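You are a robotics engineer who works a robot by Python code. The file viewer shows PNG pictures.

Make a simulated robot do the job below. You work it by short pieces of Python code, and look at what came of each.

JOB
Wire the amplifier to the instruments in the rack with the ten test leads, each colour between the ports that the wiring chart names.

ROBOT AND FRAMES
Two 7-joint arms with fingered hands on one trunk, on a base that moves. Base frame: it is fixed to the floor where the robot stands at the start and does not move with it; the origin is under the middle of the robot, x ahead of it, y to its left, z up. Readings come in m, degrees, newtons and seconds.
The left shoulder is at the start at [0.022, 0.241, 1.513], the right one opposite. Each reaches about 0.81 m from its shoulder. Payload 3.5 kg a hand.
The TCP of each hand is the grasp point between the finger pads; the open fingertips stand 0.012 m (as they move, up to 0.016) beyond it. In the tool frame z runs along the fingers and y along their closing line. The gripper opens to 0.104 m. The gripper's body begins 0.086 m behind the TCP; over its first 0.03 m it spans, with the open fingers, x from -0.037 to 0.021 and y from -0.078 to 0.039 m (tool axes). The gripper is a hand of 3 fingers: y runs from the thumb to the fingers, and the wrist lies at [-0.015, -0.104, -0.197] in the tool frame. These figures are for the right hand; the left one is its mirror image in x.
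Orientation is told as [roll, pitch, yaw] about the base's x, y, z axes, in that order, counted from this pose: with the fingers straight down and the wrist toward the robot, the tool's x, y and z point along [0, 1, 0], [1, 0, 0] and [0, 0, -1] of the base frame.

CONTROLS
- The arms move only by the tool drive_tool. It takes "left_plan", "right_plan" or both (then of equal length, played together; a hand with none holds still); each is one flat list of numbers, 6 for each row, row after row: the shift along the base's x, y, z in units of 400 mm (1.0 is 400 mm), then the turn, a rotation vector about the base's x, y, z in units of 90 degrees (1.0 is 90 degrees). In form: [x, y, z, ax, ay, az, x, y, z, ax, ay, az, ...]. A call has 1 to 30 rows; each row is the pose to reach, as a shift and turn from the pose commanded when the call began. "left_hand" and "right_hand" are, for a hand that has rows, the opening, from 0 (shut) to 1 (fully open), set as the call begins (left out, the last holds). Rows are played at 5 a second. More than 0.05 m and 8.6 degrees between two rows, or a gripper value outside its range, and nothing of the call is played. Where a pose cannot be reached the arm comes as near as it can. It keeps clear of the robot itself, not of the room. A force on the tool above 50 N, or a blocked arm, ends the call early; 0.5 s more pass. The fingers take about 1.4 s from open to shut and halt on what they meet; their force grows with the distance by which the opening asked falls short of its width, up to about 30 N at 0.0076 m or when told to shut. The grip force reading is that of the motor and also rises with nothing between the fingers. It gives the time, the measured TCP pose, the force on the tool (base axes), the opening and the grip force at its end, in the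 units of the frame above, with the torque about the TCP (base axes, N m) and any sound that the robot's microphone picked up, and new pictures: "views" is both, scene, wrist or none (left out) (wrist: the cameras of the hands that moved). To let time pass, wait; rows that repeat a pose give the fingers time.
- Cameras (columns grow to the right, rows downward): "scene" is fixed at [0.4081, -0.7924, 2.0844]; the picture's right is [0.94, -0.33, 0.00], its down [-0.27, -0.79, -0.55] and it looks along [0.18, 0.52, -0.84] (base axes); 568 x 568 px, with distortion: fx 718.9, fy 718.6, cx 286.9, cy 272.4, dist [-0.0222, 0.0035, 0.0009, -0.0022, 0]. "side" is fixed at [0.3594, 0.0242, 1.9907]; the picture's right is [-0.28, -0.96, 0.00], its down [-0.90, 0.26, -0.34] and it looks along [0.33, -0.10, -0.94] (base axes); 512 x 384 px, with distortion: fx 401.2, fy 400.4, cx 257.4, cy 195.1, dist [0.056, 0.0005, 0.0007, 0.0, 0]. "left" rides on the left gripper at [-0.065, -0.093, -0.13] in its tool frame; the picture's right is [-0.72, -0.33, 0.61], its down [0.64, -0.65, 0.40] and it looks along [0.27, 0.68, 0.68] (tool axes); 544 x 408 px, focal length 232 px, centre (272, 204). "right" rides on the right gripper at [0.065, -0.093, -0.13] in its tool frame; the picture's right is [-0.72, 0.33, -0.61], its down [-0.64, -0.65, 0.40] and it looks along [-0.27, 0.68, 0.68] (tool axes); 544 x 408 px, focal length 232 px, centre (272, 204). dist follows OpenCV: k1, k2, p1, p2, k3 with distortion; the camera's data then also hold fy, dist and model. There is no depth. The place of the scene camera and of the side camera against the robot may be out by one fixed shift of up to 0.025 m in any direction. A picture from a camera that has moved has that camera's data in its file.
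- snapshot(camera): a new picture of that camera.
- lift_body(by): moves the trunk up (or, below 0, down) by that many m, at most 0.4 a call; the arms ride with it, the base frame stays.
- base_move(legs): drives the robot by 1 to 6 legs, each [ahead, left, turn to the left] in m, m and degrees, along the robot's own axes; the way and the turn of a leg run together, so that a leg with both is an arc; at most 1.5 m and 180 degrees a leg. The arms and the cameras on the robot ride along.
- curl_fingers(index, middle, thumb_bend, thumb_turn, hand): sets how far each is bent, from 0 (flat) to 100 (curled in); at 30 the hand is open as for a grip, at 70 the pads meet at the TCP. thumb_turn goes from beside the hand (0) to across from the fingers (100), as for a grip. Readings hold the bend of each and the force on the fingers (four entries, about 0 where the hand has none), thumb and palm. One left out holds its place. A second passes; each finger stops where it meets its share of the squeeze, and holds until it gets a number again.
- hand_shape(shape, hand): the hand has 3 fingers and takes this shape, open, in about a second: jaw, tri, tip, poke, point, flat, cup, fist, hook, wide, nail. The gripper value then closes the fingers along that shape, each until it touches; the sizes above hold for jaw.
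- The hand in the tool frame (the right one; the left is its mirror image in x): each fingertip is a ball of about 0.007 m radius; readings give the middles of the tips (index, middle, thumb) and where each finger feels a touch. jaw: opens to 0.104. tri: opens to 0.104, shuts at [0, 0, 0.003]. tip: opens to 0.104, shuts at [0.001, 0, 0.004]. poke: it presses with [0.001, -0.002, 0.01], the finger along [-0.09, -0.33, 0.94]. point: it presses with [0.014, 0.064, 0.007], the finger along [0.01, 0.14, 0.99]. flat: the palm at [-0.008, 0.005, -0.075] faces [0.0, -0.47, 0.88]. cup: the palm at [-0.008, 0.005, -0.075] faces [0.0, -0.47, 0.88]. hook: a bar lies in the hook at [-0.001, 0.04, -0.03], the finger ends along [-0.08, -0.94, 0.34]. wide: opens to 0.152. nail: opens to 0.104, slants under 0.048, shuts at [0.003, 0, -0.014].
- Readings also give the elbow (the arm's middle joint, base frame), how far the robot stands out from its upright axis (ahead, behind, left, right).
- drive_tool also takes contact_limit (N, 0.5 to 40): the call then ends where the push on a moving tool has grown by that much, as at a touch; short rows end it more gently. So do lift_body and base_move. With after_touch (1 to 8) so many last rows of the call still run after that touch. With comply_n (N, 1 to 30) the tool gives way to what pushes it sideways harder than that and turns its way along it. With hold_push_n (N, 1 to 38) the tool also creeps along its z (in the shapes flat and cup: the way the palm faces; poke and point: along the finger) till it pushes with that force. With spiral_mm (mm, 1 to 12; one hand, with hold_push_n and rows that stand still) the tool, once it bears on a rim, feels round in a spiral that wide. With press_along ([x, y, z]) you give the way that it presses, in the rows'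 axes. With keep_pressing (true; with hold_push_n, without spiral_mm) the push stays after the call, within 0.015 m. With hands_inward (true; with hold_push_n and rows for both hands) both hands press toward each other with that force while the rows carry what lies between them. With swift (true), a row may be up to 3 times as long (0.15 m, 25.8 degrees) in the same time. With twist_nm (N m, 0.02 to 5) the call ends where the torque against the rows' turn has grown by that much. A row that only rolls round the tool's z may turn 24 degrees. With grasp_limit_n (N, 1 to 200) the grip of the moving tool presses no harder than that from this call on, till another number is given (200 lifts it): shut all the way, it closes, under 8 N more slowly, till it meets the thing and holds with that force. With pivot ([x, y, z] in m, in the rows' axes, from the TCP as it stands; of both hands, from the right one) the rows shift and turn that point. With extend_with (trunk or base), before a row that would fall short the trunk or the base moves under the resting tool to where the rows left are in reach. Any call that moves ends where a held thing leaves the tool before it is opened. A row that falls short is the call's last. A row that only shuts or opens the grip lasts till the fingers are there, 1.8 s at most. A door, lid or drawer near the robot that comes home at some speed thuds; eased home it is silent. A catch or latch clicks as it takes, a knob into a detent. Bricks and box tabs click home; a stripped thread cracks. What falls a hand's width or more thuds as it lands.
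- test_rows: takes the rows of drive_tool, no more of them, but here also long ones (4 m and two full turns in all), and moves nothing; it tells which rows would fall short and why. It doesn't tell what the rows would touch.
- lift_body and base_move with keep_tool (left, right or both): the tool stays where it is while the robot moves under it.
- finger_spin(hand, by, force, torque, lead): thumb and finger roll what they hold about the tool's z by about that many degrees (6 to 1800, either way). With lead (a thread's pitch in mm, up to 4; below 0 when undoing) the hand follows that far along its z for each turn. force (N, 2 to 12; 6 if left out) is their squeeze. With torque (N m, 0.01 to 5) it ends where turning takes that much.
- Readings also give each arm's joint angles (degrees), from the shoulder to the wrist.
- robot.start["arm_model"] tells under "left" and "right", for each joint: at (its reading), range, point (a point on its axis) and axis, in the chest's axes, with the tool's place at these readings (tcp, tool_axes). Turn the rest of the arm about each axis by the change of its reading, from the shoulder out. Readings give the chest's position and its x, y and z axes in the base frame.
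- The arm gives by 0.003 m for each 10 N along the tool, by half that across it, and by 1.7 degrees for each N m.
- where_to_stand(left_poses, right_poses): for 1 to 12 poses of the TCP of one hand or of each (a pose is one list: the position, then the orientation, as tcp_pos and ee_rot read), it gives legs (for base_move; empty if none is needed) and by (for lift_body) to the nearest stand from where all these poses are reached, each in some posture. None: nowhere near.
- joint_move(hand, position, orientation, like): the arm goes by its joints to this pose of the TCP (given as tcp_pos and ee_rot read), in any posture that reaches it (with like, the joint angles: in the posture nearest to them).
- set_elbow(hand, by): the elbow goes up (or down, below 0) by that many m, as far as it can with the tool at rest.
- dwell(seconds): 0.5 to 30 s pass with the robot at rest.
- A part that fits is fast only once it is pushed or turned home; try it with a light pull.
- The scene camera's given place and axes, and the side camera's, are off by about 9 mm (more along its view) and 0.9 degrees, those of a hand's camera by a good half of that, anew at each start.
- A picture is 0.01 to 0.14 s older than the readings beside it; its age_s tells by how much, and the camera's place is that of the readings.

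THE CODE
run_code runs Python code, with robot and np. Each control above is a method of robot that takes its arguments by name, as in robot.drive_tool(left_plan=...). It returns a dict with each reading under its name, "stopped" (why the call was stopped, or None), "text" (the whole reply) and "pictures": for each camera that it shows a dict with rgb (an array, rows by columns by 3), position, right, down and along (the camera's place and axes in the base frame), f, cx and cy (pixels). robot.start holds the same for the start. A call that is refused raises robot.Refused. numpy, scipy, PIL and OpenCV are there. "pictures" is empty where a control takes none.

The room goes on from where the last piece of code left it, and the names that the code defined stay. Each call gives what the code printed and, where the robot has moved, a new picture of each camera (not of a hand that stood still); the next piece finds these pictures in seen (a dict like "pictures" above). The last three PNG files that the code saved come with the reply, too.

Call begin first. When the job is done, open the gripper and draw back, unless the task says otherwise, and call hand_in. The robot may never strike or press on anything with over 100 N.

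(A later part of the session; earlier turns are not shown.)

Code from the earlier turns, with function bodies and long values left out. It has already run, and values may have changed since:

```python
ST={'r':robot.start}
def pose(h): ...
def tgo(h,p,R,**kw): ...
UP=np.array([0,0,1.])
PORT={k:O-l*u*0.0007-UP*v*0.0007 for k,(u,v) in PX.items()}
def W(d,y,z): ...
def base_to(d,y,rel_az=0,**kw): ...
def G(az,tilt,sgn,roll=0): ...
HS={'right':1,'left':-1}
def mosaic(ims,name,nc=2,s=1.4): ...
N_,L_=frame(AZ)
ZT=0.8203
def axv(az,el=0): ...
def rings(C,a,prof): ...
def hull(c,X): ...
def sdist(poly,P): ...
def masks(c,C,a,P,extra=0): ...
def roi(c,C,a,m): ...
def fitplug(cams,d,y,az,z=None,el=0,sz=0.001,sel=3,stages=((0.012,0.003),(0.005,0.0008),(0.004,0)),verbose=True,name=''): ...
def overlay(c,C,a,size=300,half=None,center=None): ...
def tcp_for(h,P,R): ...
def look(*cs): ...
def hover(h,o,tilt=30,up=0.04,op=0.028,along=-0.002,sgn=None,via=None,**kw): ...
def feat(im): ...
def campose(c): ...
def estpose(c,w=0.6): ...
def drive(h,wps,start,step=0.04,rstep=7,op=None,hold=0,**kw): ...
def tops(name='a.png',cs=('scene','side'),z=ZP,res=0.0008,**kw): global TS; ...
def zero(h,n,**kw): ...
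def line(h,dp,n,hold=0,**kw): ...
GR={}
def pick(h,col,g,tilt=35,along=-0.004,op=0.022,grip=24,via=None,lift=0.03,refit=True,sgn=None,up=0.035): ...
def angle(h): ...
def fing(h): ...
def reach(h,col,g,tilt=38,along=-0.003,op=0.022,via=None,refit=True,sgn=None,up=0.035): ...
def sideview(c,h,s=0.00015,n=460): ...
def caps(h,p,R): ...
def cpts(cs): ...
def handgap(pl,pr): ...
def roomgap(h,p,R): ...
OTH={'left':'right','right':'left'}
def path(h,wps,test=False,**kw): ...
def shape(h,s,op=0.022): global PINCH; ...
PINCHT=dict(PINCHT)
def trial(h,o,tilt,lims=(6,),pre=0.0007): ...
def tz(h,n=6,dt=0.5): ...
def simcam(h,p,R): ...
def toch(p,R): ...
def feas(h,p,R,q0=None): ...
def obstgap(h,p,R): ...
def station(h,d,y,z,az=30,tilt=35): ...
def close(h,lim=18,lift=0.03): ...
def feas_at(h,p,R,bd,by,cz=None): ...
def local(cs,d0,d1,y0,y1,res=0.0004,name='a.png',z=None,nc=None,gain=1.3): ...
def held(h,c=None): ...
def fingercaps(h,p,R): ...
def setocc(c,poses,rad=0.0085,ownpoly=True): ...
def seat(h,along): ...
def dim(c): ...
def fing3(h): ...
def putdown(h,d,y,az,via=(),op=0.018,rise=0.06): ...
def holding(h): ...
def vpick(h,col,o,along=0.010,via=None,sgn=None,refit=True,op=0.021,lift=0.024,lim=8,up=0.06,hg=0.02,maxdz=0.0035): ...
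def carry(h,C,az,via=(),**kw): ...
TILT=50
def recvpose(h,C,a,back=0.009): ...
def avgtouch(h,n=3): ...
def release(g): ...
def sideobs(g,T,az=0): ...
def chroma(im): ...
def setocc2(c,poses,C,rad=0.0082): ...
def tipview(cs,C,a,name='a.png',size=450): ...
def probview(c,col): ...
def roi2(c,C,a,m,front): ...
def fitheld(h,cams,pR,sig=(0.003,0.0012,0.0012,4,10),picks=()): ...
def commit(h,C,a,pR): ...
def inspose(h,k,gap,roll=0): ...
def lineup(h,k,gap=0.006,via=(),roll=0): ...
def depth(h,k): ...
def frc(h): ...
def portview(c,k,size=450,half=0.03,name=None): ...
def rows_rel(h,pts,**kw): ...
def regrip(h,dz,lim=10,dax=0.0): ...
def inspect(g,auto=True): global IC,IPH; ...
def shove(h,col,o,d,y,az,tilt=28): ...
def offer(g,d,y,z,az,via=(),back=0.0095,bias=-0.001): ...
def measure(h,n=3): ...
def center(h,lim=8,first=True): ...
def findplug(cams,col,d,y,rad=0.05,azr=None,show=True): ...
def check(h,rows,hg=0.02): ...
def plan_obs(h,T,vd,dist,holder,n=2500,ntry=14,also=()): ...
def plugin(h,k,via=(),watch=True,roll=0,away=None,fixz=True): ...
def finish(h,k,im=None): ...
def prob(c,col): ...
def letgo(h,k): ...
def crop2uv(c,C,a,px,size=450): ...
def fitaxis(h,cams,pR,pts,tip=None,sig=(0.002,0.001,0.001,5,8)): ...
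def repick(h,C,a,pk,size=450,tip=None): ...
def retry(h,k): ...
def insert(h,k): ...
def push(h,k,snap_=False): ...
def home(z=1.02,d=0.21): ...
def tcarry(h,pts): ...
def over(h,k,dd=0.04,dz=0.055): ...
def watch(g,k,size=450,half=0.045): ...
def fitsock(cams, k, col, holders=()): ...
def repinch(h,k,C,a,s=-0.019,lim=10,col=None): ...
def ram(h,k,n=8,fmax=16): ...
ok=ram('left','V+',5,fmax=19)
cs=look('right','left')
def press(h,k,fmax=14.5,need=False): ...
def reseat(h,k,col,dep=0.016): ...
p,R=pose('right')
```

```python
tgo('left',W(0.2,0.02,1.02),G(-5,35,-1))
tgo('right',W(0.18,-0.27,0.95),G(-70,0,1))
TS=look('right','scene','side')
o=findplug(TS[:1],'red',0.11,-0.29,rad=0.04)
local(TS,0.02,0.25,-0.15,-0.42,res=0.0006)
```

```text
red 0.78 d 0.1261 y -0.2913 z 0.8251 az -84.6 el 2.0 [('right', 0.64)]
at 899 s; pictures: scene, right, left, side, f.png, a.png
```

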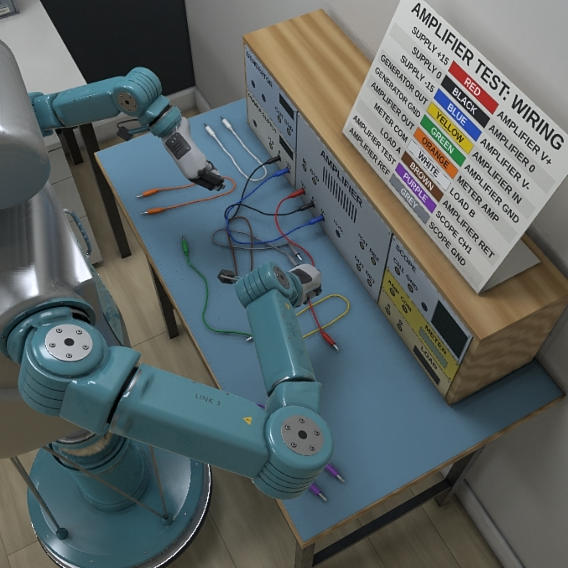

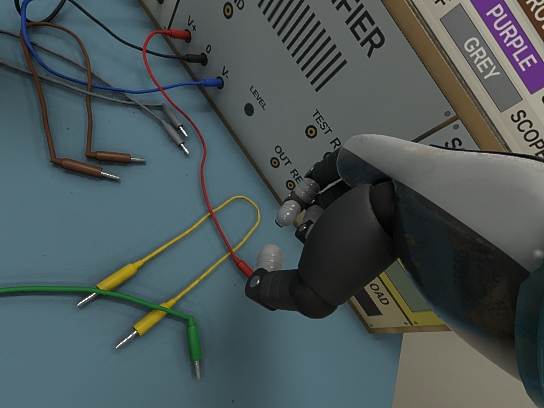

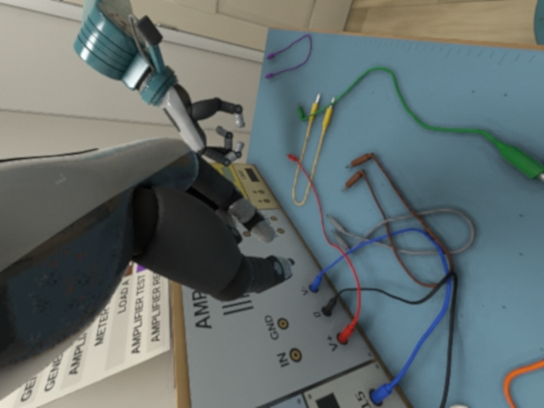

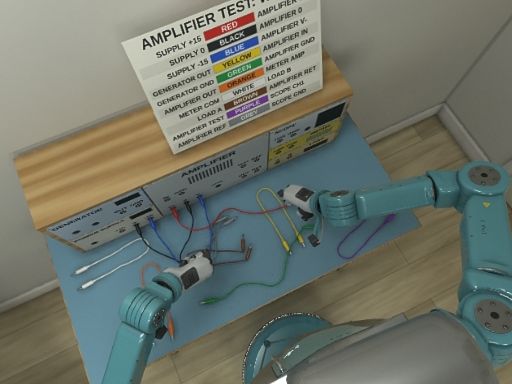

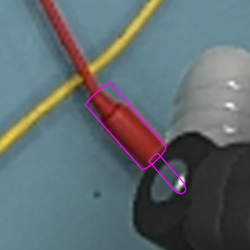

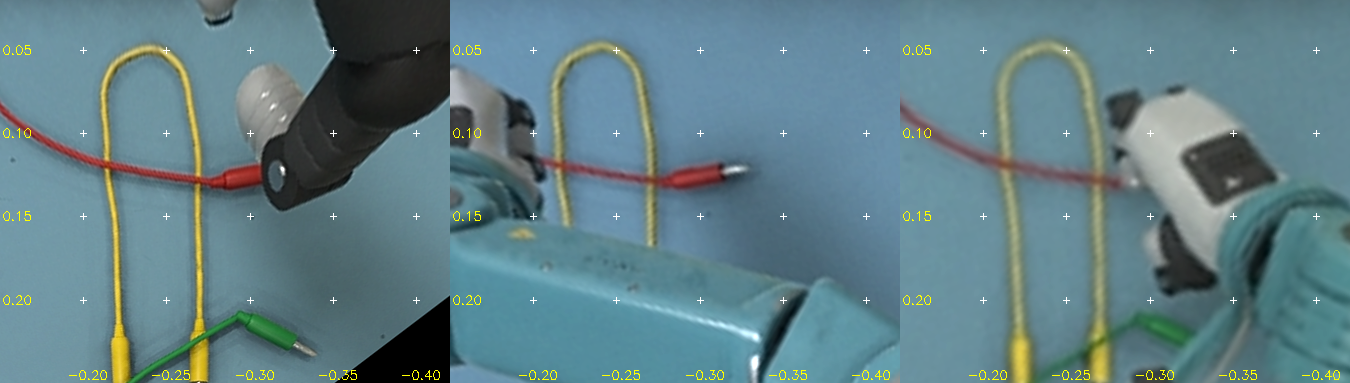

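```python
o=fitplug(TS[1:2],0.1255,-0.2985,-80,name='scene')
o=vpick('right','red',o,along=0.010,refit=True)
carry('right',W(0.19,-0.24,0.99),-50,via=[(W(0.14,-0.29,0.90),-75)],step=0.02)
base_to(0.615,0.02);fing('right')
carry('right',W(0.15,0.06,0.98),-20,via=[(W(0.2,-0.02,1.0),-30)],step=0.02)
tops()
```

```text
scene d 0.1261 y -0.2964 z 0.8258 az -80.7 el -2.5 [('scene', 0.82)]
 d 0.1257 y -0.2987 z 0.8257 az -79.7 el 0.0 [('right', 0.81)]
touch dz 0.0001 [[0.0058, 0.0128, -0.0074], None, None] True
 op 0.0057 gf 8.0 ff 6.1 6.0 tips [0.0041, 0.0078, -0.0138] [0.0029, -0.0123, -0.0156] touch [[0.004, 0.0033, -0.0144], None, [0.0028, -0.007, -0.0153]] ang [-8, 3] F [-0.7, -0.5, 0.2] RK [ 0.1218 -0.3108  0.8369]  
 op 0.0056 gf 7.7 ff 5.9 5.8 tips [0.0041, 0.0078, -0.0138] [0.0029, -0.0123, -0.0156] touch [[0.0045, 0.0029, -0.0142], None, [0.0036, -0.0075, -0.0139]] ang [-5, 20] F [-0.9, 0.2, -0.4] RK [ 0.179  -0.2495  0.9805]  
base [0.618  0.0172 0.    ] -0.10982452317452207 None
 op 0.0056 gf 8.0 ff 5.9 5.9 tips [0.0041, 0.0078, -0.0138] [0.0029, -0.0123, -0.0156] touch [[0.0044, 0.0031, -0.014], None, [0.0035, -0.0069, -0.0157]] ang [-2, -1] F [-1.2, -0.1, 0.5] RK [ 0.1699 -0.0908  0.9791]  
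 op 0.0051 gf 8.1 ff 5.8 6.0 tips [0.0041, 0.0078, -0.0138] [0.004, -0.0117, -0.0156] touch [[0.004, 0.0031, -0.0126], None, [0.0039, -0.0068, -0.0146]] ang [14, 12] F [-0.9, -1.1, -0.2] RK [0.1389 0.0572 0.97  ]
at 913 s; pictures: scene, right, left, side, a.png
```

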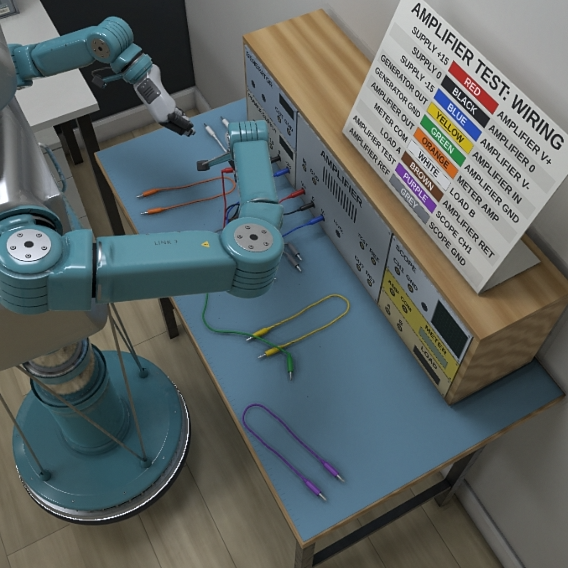

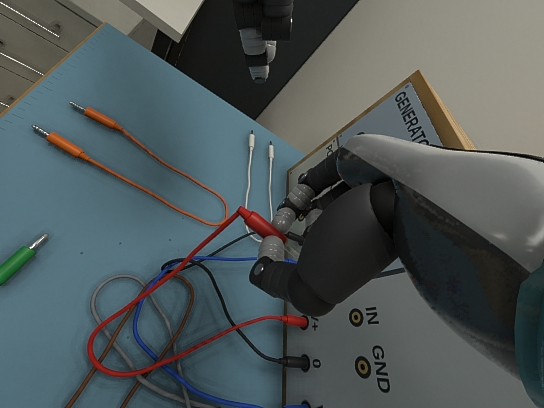

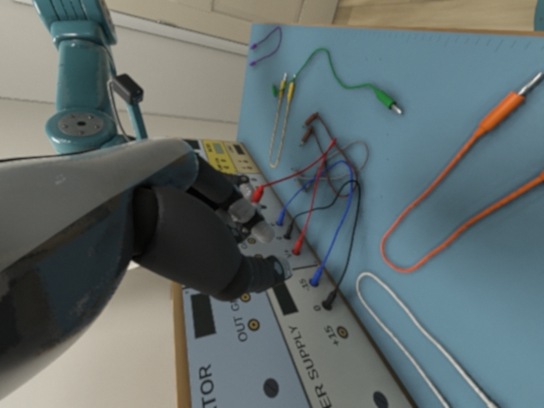

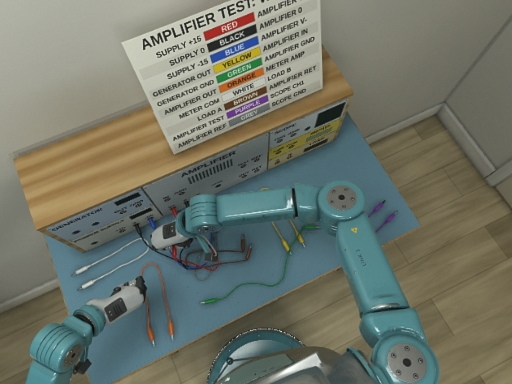

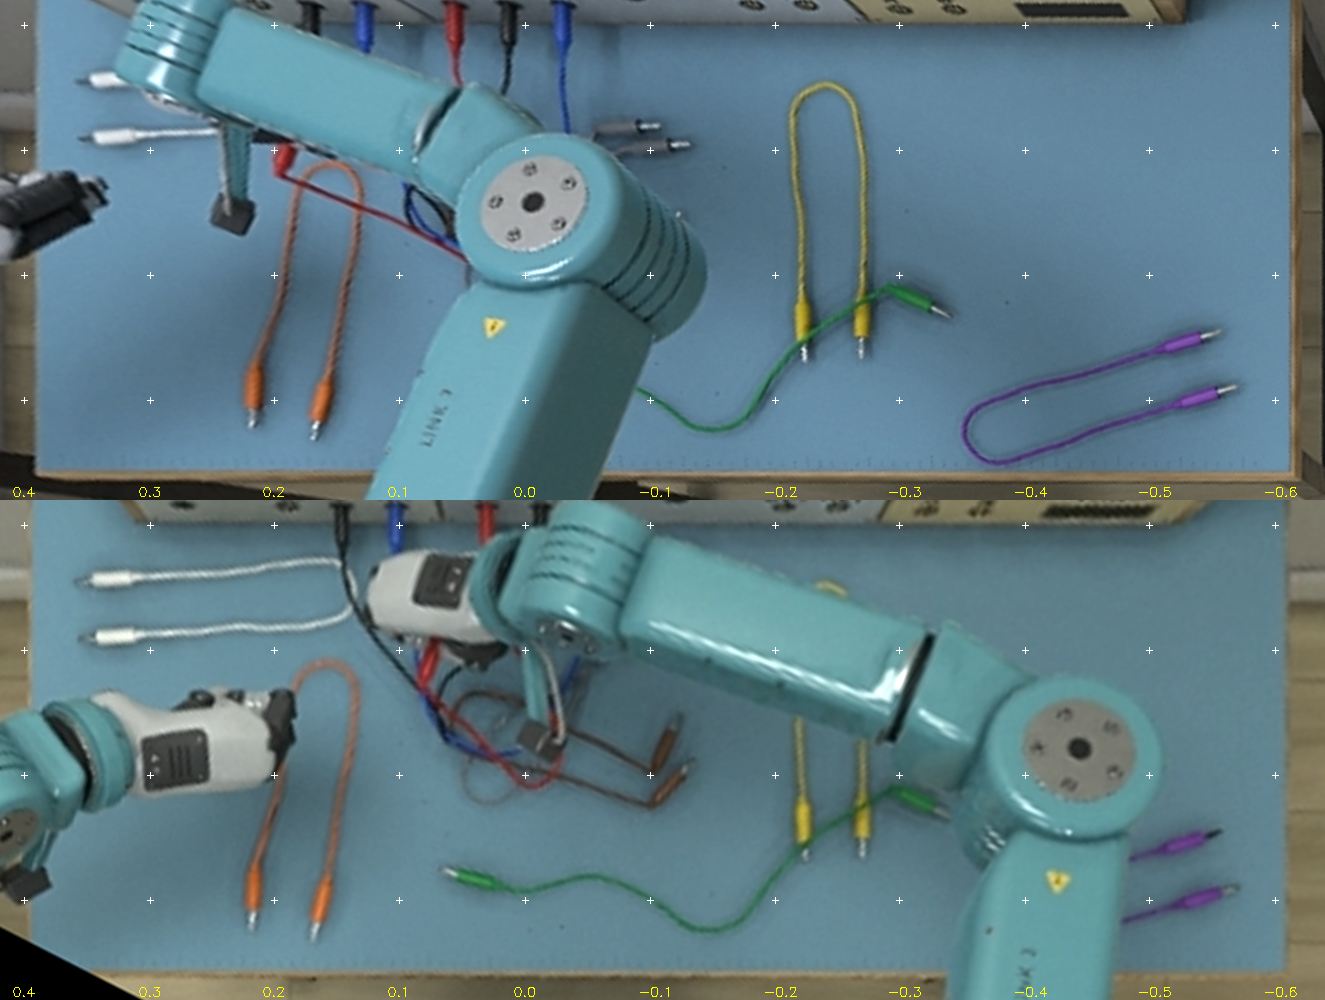

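```python
def finish(h,k,im=None):
    r=line(h,N_*0.022,11,contact_limit=3.0);dp=depth(h,k);sn='snap' in str(r.get('heard',''));print('first touch',dp,frc(h),r.get('heard',''))
    if dp[0]>-0.0025:
        line(h,-N_*0.005,1);raise RuntimeError('pin met the face')
    zero(h,2,**{h+'_hand':0},grasp_limit_n=12)
    r=line(h,N_*0.004,3,hold=2);dp=depth(h,k);print('nudge',dp,frc(h),angle(h),r.get('heard',''))
    c=look(OTH[h])[0];im2=portview(c,k,300,0.03);mosaic(([im] if im is not None else [])+[im2],'b.png',2,1)
    if dp[0]>-0.004:raise RuntimeError('shallow')
    shoulder(h,k,float(np.clip(-dp[0]-0.002,0.003,0.012)),[im,im2] if im is not None else [im2])
def shoulder(h,k,dep,ims=()):
    F=frc(h)
    if F[0]>2:line(h,-N_*min(F[0]/2000,0.003),1)
    zero(h,3,**{h+'_hand':0.018/0.104})
    repinch(h,k,PORT[k]+N_*(dep-0.031),N_,s=-0.020)
    sn=press(h,k,need=True);print('SNAP' if sn else 'NO SNAP HEARD')
    if not sn:
        mosaic(list(ims)+[portview(c,k,300,0.03) for c in look(OTH[h],h)],'b.png',4,1);raise RuntimeError('no snap')
    letgo(h,k)
    mosaic(list(ims)+[portview(c,k,300,0.03) for c in look(OTH[h],h)],'b.png',4,1)
offer('right',0.135,0.08,0.93,-20)
C,a=inspect('right')
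```

```text
op 0.0051 gf 8.0 ff 5.9 6.0 tips [0.0041, 0.0078, -0.0138] [0.004, -0.0117, -0.0156] touch [[0.0038, 0.0028, -0.0127], None, [0.0039, -0.0067, -0.0139]] ang [12, 19] F [-0.5, 0.4, -0.5] RK [0.1215 0.0759 0.92  ]  
held fit [ 3.   0.6 -0.8 -1.2  4. ] [('right', 0.042), ('left', 0.055)] tip [0.1021 0.0655 0.9352] az -21.1 el 4.4
 off -0.3 4.0;
 op 0.0065 gf 3.6 ff 3.6 3.7 tips [-0.0013, 0.01, 0.0038] [-0.0008, -0.0111, 0.0031] touch [[-0.0012, 0.0047, 0.0047], None, [-0.0001, -0.0052, 0.0028]] ang [10, -3] F [0.3, 0.6, 0.2] RK [0.1423 0.0815 0.9335]  
 op 0.0065 gf 4.2 ff 3.7 3.6 tips [-0.0013, 0.01, 0.0038] [-0.0008, -0.0111, 0.0031] touch [[-0.0015, 0.005, 0.0038], None, [-0.0007, -0.0054, 0.003]] ang [0, -1] F [-0.4, -0.1, 0.6] RK [0.1422 0.0815 0.9337]  
held fit [-5.7  0.3 -1.5 -7.3  4.8] [('right', 0.049), ('right', 0.023)] tip [0.1044 0.072  0.9317] az -13.7 el -0.5
at 925 s; pictures: scene, right, left, side, o.png, a.png
```

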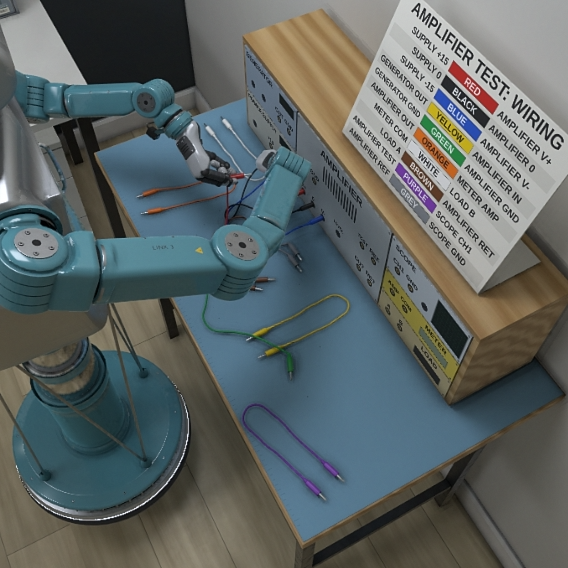

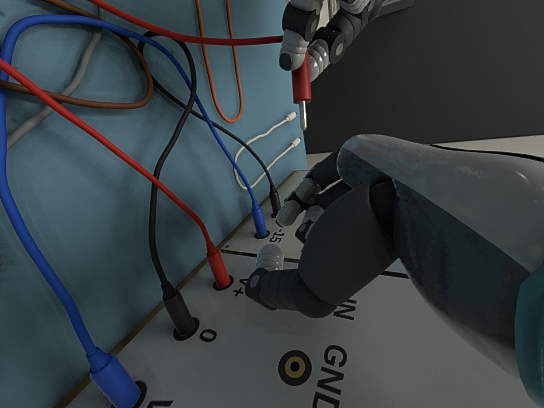

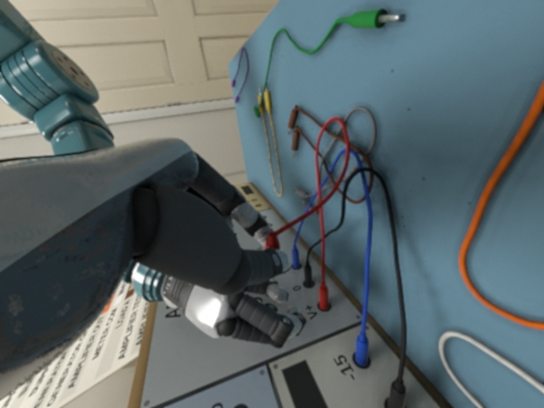

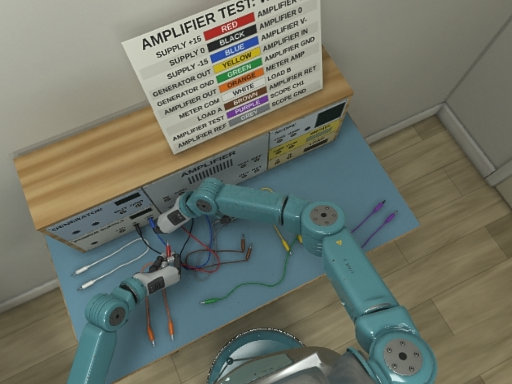

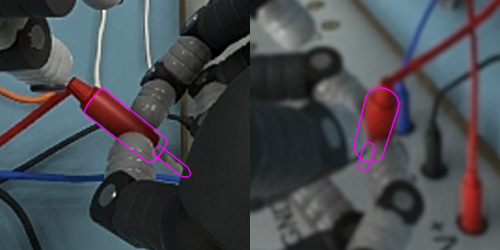

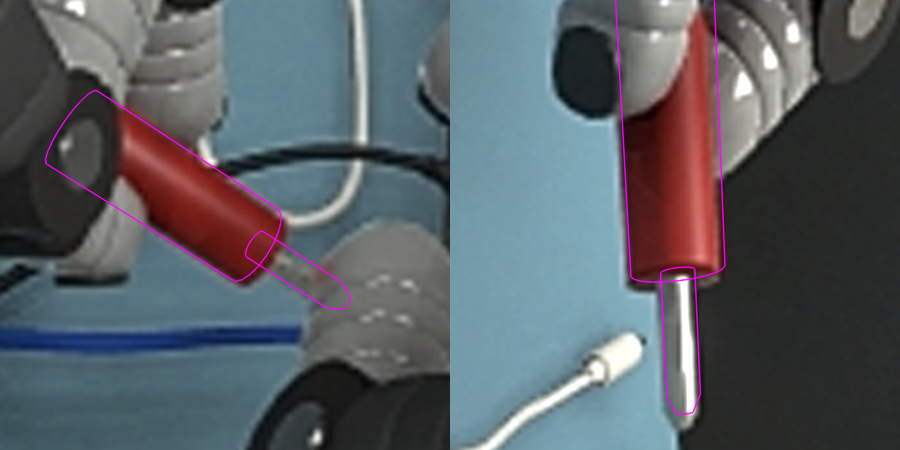

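```python
GR['left']['C']=GR['left']['C']+GR['left']['a']*0.0013
zero('left',2,left_hand=0,grasp_limit_n=9);fing('left')
plugin('left','S+',via=over('left','S+'))
```

```text
op 0.0058 gf 4.0 ff 3.3 3.5 tips [-0.0013, 0.01, 0.0038] [-0.0008, -0.0111, 0.0031] touch [[-0.0013, 0.0045, 0.0042], None, [-0.0001, -0.0053, 0.0028]] ang [4, -3] F [0.32, -0.11, 0.02] RK [0.1423 0.0814 0.9338]  
corr [ 0.0014  0.0018 -0.0012]
 op 0.0065 gf 3.7 ff 3.8 3.8 tips [-0.0013, 0.01, 0.0038] [-0.0012, -0.0126, 0.0031] touch [[-0.0014, 0.0052, 0.0042], None, [-0.0019, -0.0056, 0.003]] ang [5, -1] F [0.6, 0.7, 0.5] RK [0.0469 0.1827 0.8659]  
tip - port [ 0.0065 -0.0002 -0.0005]
held fit [-0.7 -0.1  0.5 -0.3 -2.4] [('right', 0.066)] tip [0.0072 0.1823 0.8647] az 0.5 el 2.5
first touch [-0.0044  0.0011 -0.0002] [1.4 0.8 0.1] 
nudge [-0.0068 -0.0009  0.0006] [ 2.7  0.2 -0.2] [0, -3] 
 op 0.0 gf 9.8 ff 0.0 0.0 tips [-0.0021, 0.0062, 0.0049] [-0.0004, -0.0058, 0.0038] touch None ang None F [-0.7, -0.11, -0.05] RK [0.0482 0.1834 0.8659]  
  press [-0.0066  0.0001 -0.0006] [4.5 0.  0.5] 0.2 0.7 
  press [-0.0085  0.0004 -0.0012] [8.7 0.  0.8] 1.0 2.5 
  press [-0.0103 -0.0007 -0.001 ] [10.  -0.6  1.3] 1.0 2.2 
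  press [-0.0102 -0.0012 -0.0012] [12.5  0.2  1.6] 1.6 3.4 
  press [-0.0121 -0.0009 -0.0012] [15.6 -0.5  2.8] 2.8 4.5 
  press [-0.012  -0.0002 -0.001 ] [18.9 -0.2  3. ] 4.5 5.3 
  press [-0.0138 -0.001  -0.0023] [20.8 -0.3  3.8] 5.3 6.3 
NO SNAP HEARD
Traceback (most recent call last):
  File "code115", line 4, in <module>
    plugin('left','S+',via=over('left','S+'))
    ~~~~~~^^^^^^^^^^^^^^^^^^^^^^^^^^^^^^^^^^^
  File "code79", line 37, in plugin
    finish(h,k,im)
    ~~~~~~^^^^^^^^
  File "code114", line 10, in finish
    shoulder(h,k,float(np.clip(-dp[0]-0.002,0.003,0.012)),[im,im2] if im is not None else [im2])
    ~~~~~~~~^^^^^^^^^^^^^^^^^^^^^^^^^^^^^^^^^^^^^^^^^^^^^^^^^^^^^^^^^^^^^^^^^^^^^^^^^^^^^^^^^^^^
  File "code114", line 18, in shoulder
    mosaic(list(ims)+[portview(c,k,300,0.03) for c in look(OTH[h],h)],'b.png',4,1);raise RuntimeError('no snap')
                                                                                   ^^^^^^^^^^^^^^^^^^^^^^^^^^^^^
RuntimeError: no snap
at 949 s; pictures: scene, right, left, side, b.png
```

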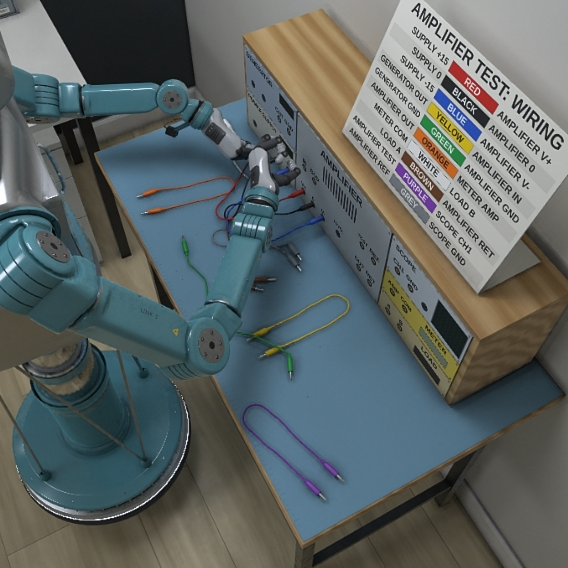

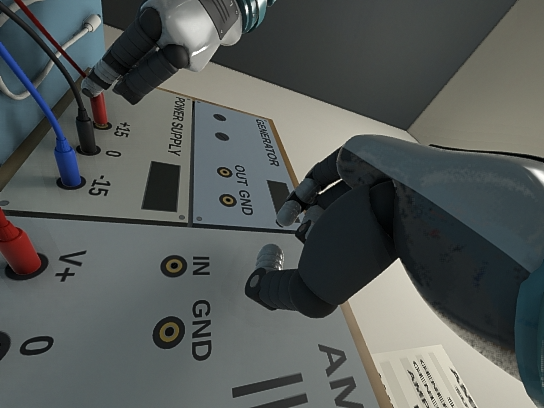

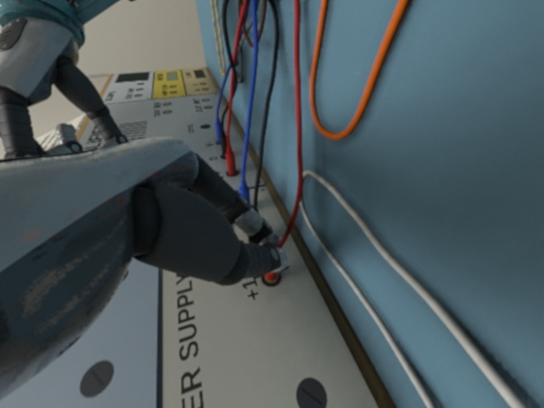

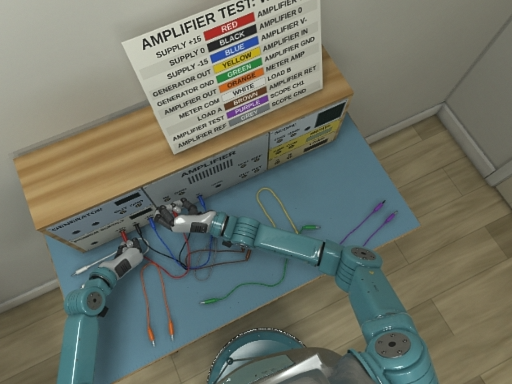

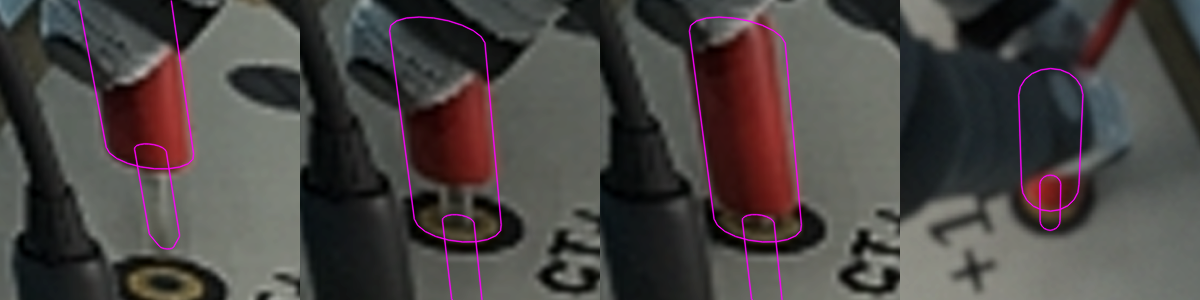

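```python
print(ST['r']['left_finger forces'],ST['r'].get('left_touch'),ST['r']['left_torque'] if 'left_torque' in ST['r'] else '')
line('left',-N_*0.008+UP*0.0015,4,hold=2);print(depth('left','S+'),frc('left'));fing('left')
ims=[portview(look('right')[0],'S+',400,0.035)]
def wig(h,b,w=0.001,n=6):
    pts=[b*min(1,(j+1)/4)+w*(np.cos(j*1.26)*L_+np.sin(j*1.26)*UP) for j in range(n)]+[b,b,b]
    return rows_rel(h,pts)
for i in range(4):
    F=frc('left');r=wig('left',N_*(0.004 if F[0]<7 else 0.002)+(L_*F[1]+UP*F[2])*0.0004);print(depth('left','S+'),frc('left'),r['left_finger forces'],r.get('left_touch'),r.get('heard',''))
    if 'snap' in str(r.get('heard','')) or frc('left')[0]>18:break
ims.append(portview(look('right')[0],'S+',400,0.035));mosaic(ims,'b.png',2,1)
```

```text
[5.3, 0.0, 0.0, 0.1, 6.3, 0.1] [[0.0003, 0.0036, 0.0084], None, [0.0011, -0.0054, 0.007]] 
[-0.0141  0.0005  0.0007] [ 3.6 -0.3  0.1]
 op 0.0 gf 9.9 ff 0.1 0.2 tips [-0.0017, 0.0052, 0.0054] [0.0, -0.0085, 0.0039] touch None ang None F [-3.47, -0.98, 0.1] RK [0.0392 0.1828 0.8677]  snap
[-0.0167 -0.     -0.0009] [ 7.8 -1.2  0.5] [0.6, 0.1, 0.0, 0.0, 1.4, 0.1] [[0.0018, 0.004, 0.0083], None, [0.0042, -0.0054, 0.0081]] 
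[-0.0161 -0.0007  0.0009] [11.5 -1.6  0.3] [1.4, 0.1, 0.0, 0.0, 2.8, 0.0] [[0.002, 0.0024, 0.0096], None, [0.0034, -0.0036, 0.0085]] 
[-0.0165 -0.0012  0.0008] [14.5 -0.6  0.6] [2.3, 0.1, 0.0, 0.0, 4.5, 0.0] [[0.0008, 0.0018, 0.0079], None, [0.0029, -0.0053, 0.0066]] 
[-0.0168 -0.0018  0.0001] [19.2 -0.   1.4] [5.0, 0.0, 0.0, 0.1, 7.2, 0.0] [[0.0006, 0.0032, 0.0081], None, [0.0018, -0.0061, 0.0068]]
at 959 s; pictures: scene, left, side, b.png
```

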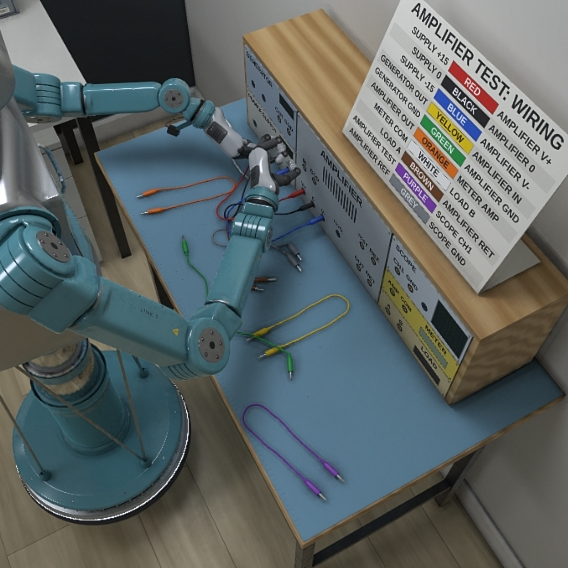

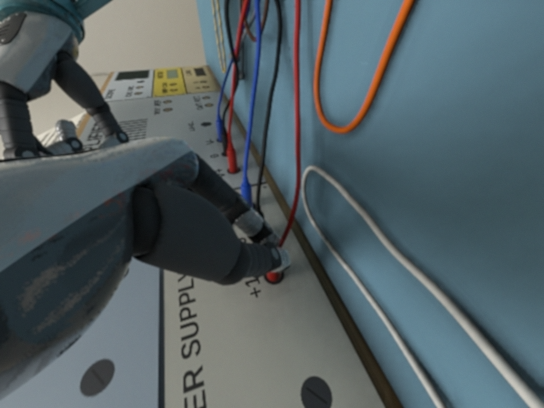

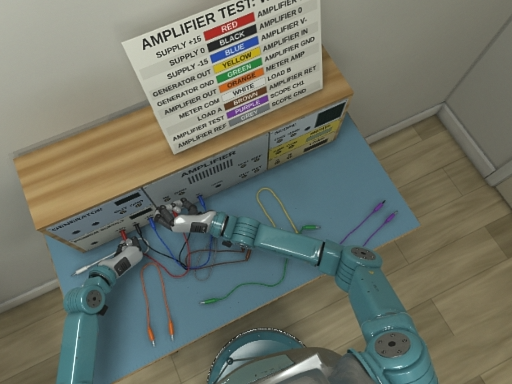

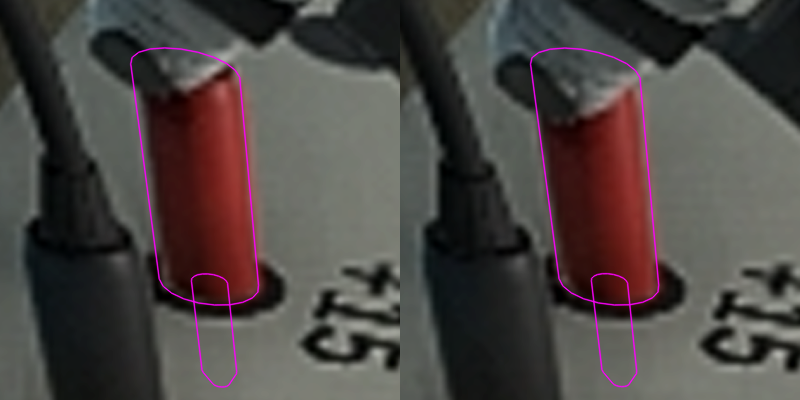

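```python
def press(h,k,fmax=13,need=False):
    sn=False
    for i in range(12):
        F=frc(h)
        if F[0]>=fmax and (sn or not need):break
        if depth(h,k)[0]<-0.022:break
        st=0.004 if F[0]<7 else 0.002 if F[0]<16 else 0.0
        r=wig(h,N_*st+(L_*F[1]+UP*F[2])*0.0006,w=0.0005 if F[0]<5 else 0.001 if F[0]<16 else 0.0016);sn=sn or 'snap' in str(r.get('heard',''))
        print('  press',depth(h,k),frc(h),r[h+'_finger forces'][0],r[h+'_finger forces'][4],r.get('heard',''))
    return sn
letgo('left','S+')
p,R=pose('right')
path('right',[(p-N_*0.05-L_*0.05,R),(W(0.17,-0.14,1.02),G(5,30,1))],hg=0.008)
reseat('left','S0','black')
reseat('left','S-','blue')
tgo('left',W(0.16,0.16,0.98),G(-10,40,-1))
cs=look('left','right');mosaic([portview(c,k,260,0.03) for c in cs for k in('S+','S0','S-','V+','A0','V-')],'b.png',6,1)
```

```text
op 0.0001 gf 5.4 ff 4.4 2.0 tips [-0.0004, 0.0049, 0.0034] [-0.0013, -0.0052, 0.0032] touch [[0.0021, 0.0042, 0.0085], None, [0.002, -0.0025, 0.0052]] ang [82, 37] F [-0.86, -0.67, 0.23] RK [0.0386 0.1401 0.8662]  
  press [-0.0171  0.0007  0.0002] [6.8 0.9 2. ] 0.0 9.3 
  press [-0.0175  0.0008  0.0003] [14.   0.1  1.3] 6.2 13.7 
 op 0.0 gf 5.4 ff 1.6 1.2 tips [-0.0016, 0.0049, 0.0037] [-0.0003, -0.0067, 0.003] touch [[0.002, 0.0038, 0.0073], None, [0.0034, -0.004, 0.0068]] ang [73, 55] F [-0.29, -0.22, 0.22] RK [0.0388 0.0985 0.8668]  
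  press [-0.0189 -0.0015  0.0011] [ 4.6 -1.7  2.6] 0.1 10.9 
  press [-0.0194 -0.0018  0.0008] [11.   0.7  2.2] 0.0 16.6 
  press [-0.0193 -0.0004  0.0014] [13.7  1.1  1.5] 0.1 19.4
at 1003 s; pictures: scene, right, left, side, b.png
```

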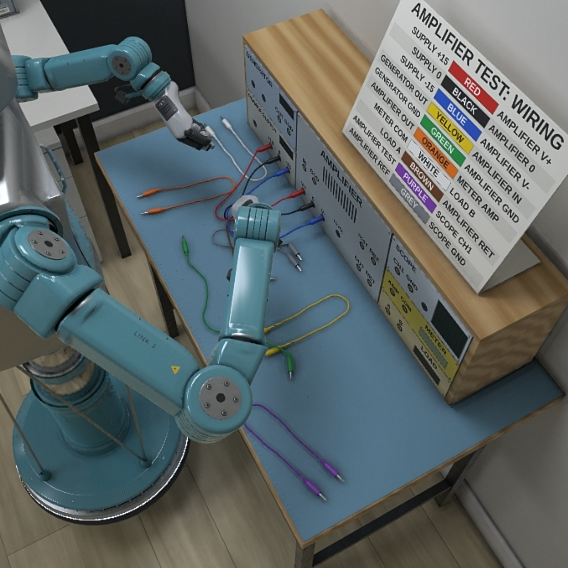

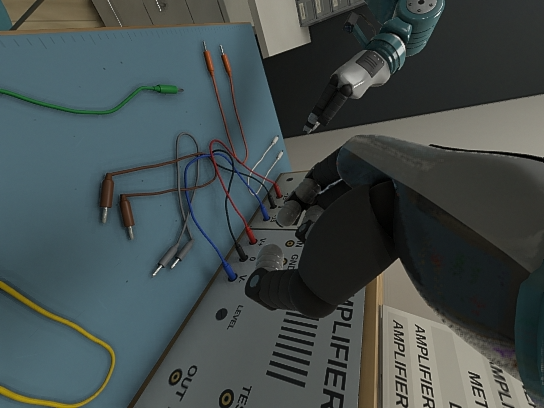

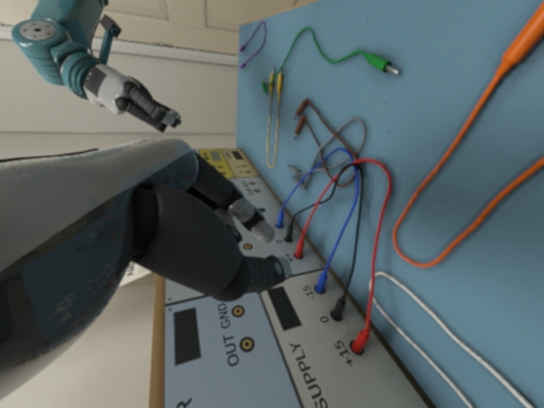

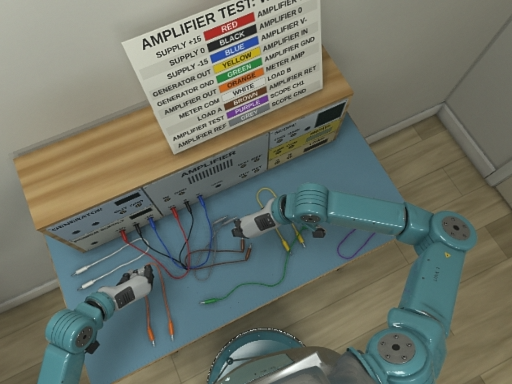

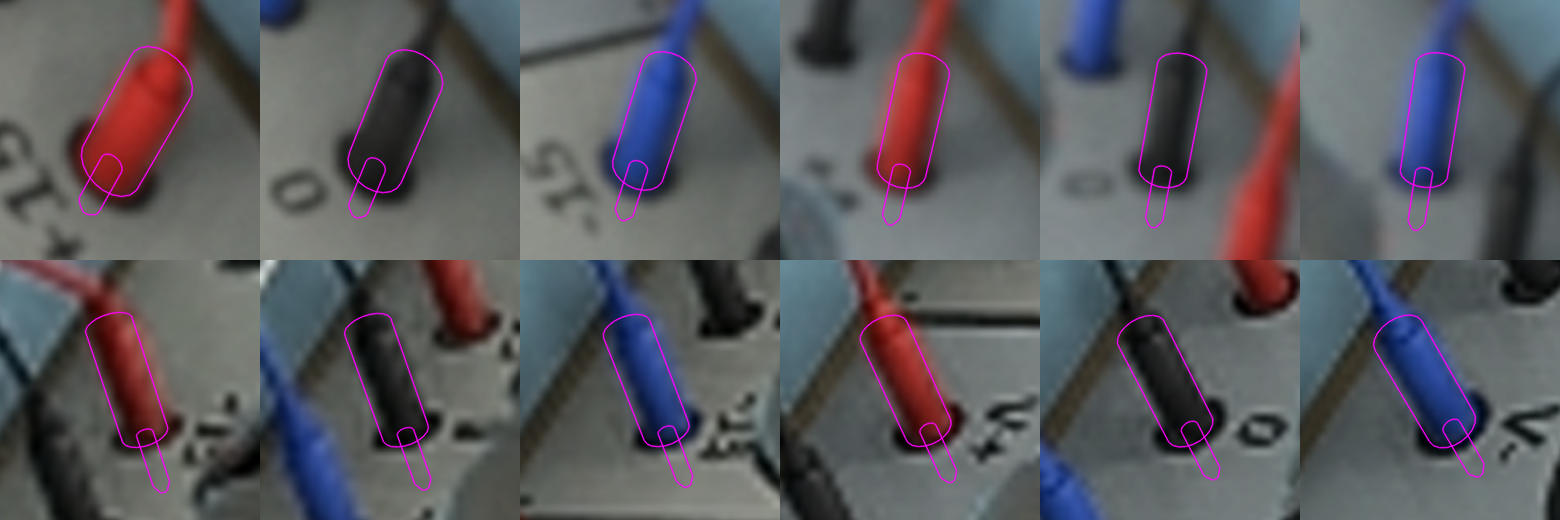

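```python
tgo('left',W(0.2,0.2,1.02),G(0,30,-1))
tgo('right',W(0.09,-0.04,0.955),G(-15,0,1))
c=look('right')[0]
local([c],0.05,0.26,0.16,-0.16,res=0.00025,z=ZT+0.004,gain=1.6)
```

```text
at 1006 s; pictures: scene, right, left, side, a.png
```

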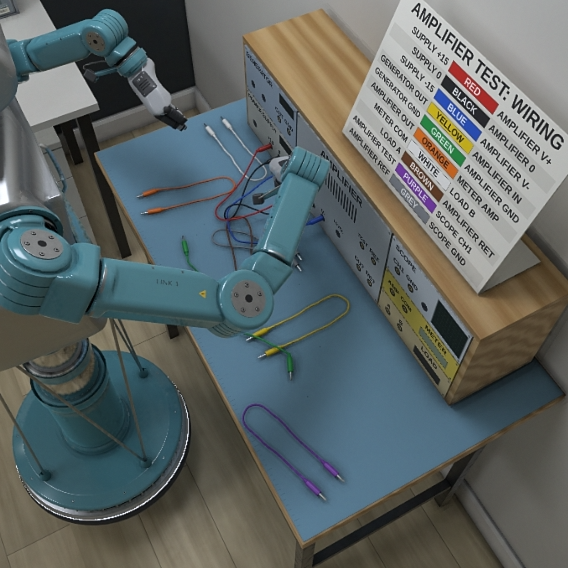

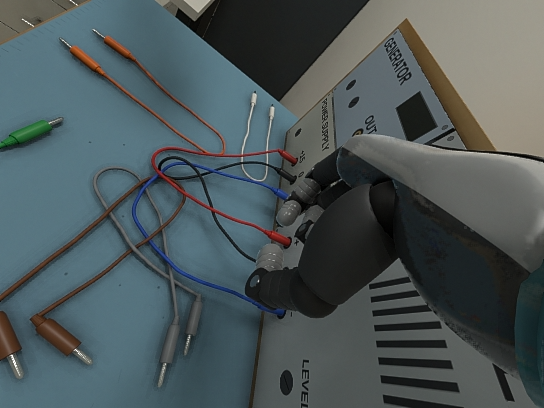

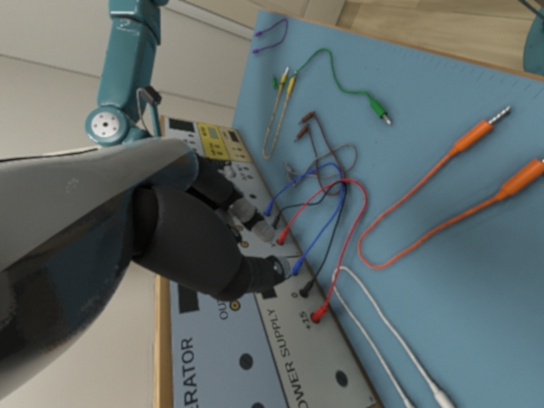

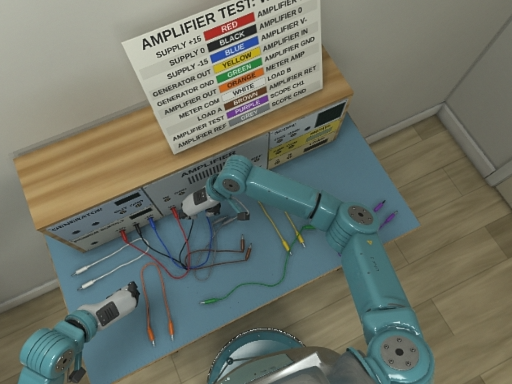

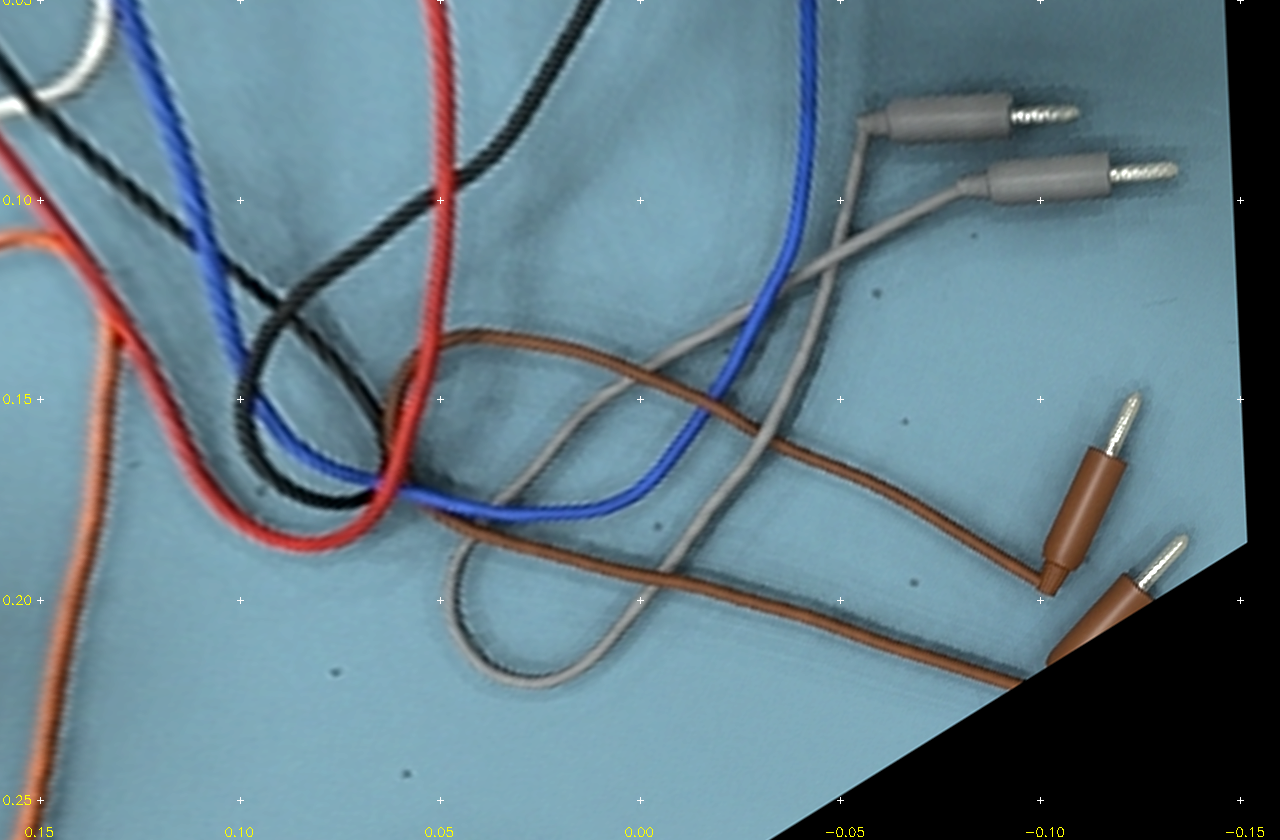

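```python
tgo('right',W(0.18,-0.16,1.02),G(5,30,1))
shape('right','tip',0.024);shape('left','nail')
tgo('left',W(0.24,0.07,0.95),G(75,0,-1))
TS=look('left','scene','side')
o=findplug(TS[:1],'green',0.28,0.04,rad=0.03)
```

```text
green 0.90 d 0.2839 y 0.0383 z 0.8257 az 74.7 el -2.6 [('left', 0.89)]
at 1018 s; pictures: scene, right, left, side, f.png
```

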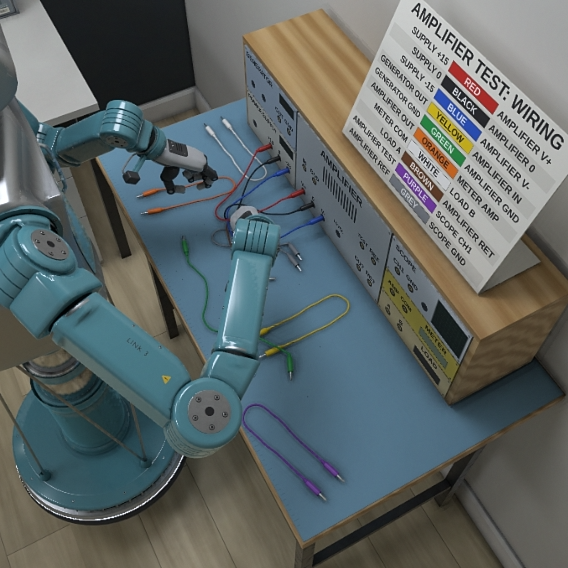

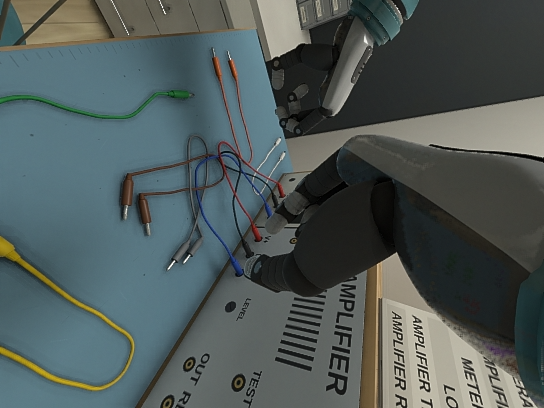

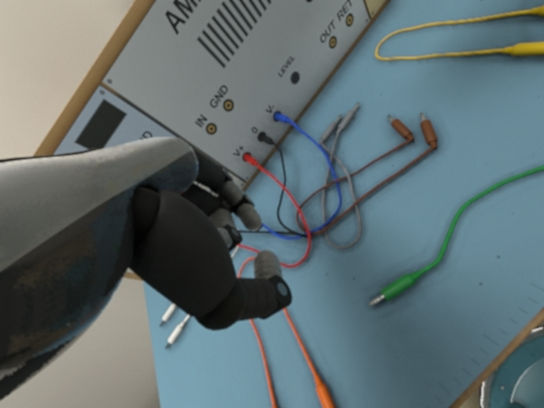

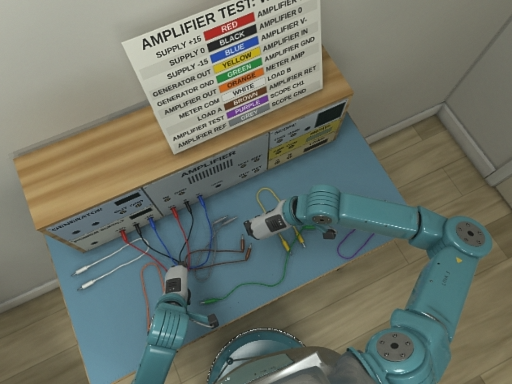

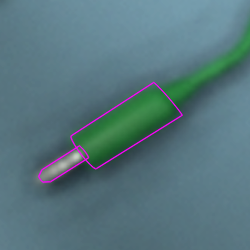

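```python
o=vpick('left','green',o,along=0.010,refit=False)
tgo('right',W(0.22,-0.19,1.04),G(10,45,1))
offer('left',0.145,-0.02,0.945,22,via=[(W(0.24,0.02,0.93),55)])
C,a=inspect('left')
```

```text
touch dz 0.0006 [[-0.0061, 0.0145, -0.0063], None, None] True
 op 0.0071 gf 7.8 ff 5.7 5.6 tips [-0.0033, 0.0089, -0.0136] [-0.002, -0.012, -0.0161] touch [[-0.0034, 0.004, -0.0149], None, [-0.0031, -0.006, -0.015]] ang [-15, 10] F [-0.4, -0.7, -0.3] RK [0.279  0.053  0.8373]  
 op 0.0071 gf 8.0 ff 5.6 5.4 tips [-0.0033, 0.0089, -0.0136] [-0.002, -0.012, -0.0161] touch [[-0.0034, 0.0049, -0.0134], None, [-0.0025, -0.0058, -0.015]] ang [3, 10] F [-0.6, 0.0, -0.2] RK [ 0.1332 -0.0197  0.9343]  
held fit [ 0.5 -1.2  1.6  2.3 -5.3] [('left', 0.024), ('right', 0.054)] tip [ 0.1165 -0.0109  0.9503] az 19.8 el 5.2
 off 0.1 7.3;
 op 0.0073 gf 8.1 ff 6.9 7.0 tips [0.0022, 0.0091, 0.0036] [0.0006, -0.0115, 0.0038] touch [[0.0006, 0.0049, 0.0037], None, [0.0002, -0.0053, 0.0032]] ang [1, -6] F [-1.3, -0.7, 0.1] RK [ 0.1567 -0.0257  0.9475]  
 op 0.0075 gf 8.3 ff 7.0 6.9 tips [0.0022, 0.0091, 0.0036] [0.0013, -0.0116, 0.0023] touch [[0.0019, 0.0049, 0.004], None, [0.0015, -0.0058, 0.0034]] ang [5, 11] F [0.3, 0.0, 0.1] RK [ 0.1567 -0.0257  0.9475]  
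held fit [-2.5  0.9  2.3  5.1  5.4] [('left', 0.032), ('left', 0.045)] tip [ 0.1204 -0.0086  0.9536] az 25.1 el 10.7
at 1040 s; pictures: scene, right, left, side, o.png, a.png
```

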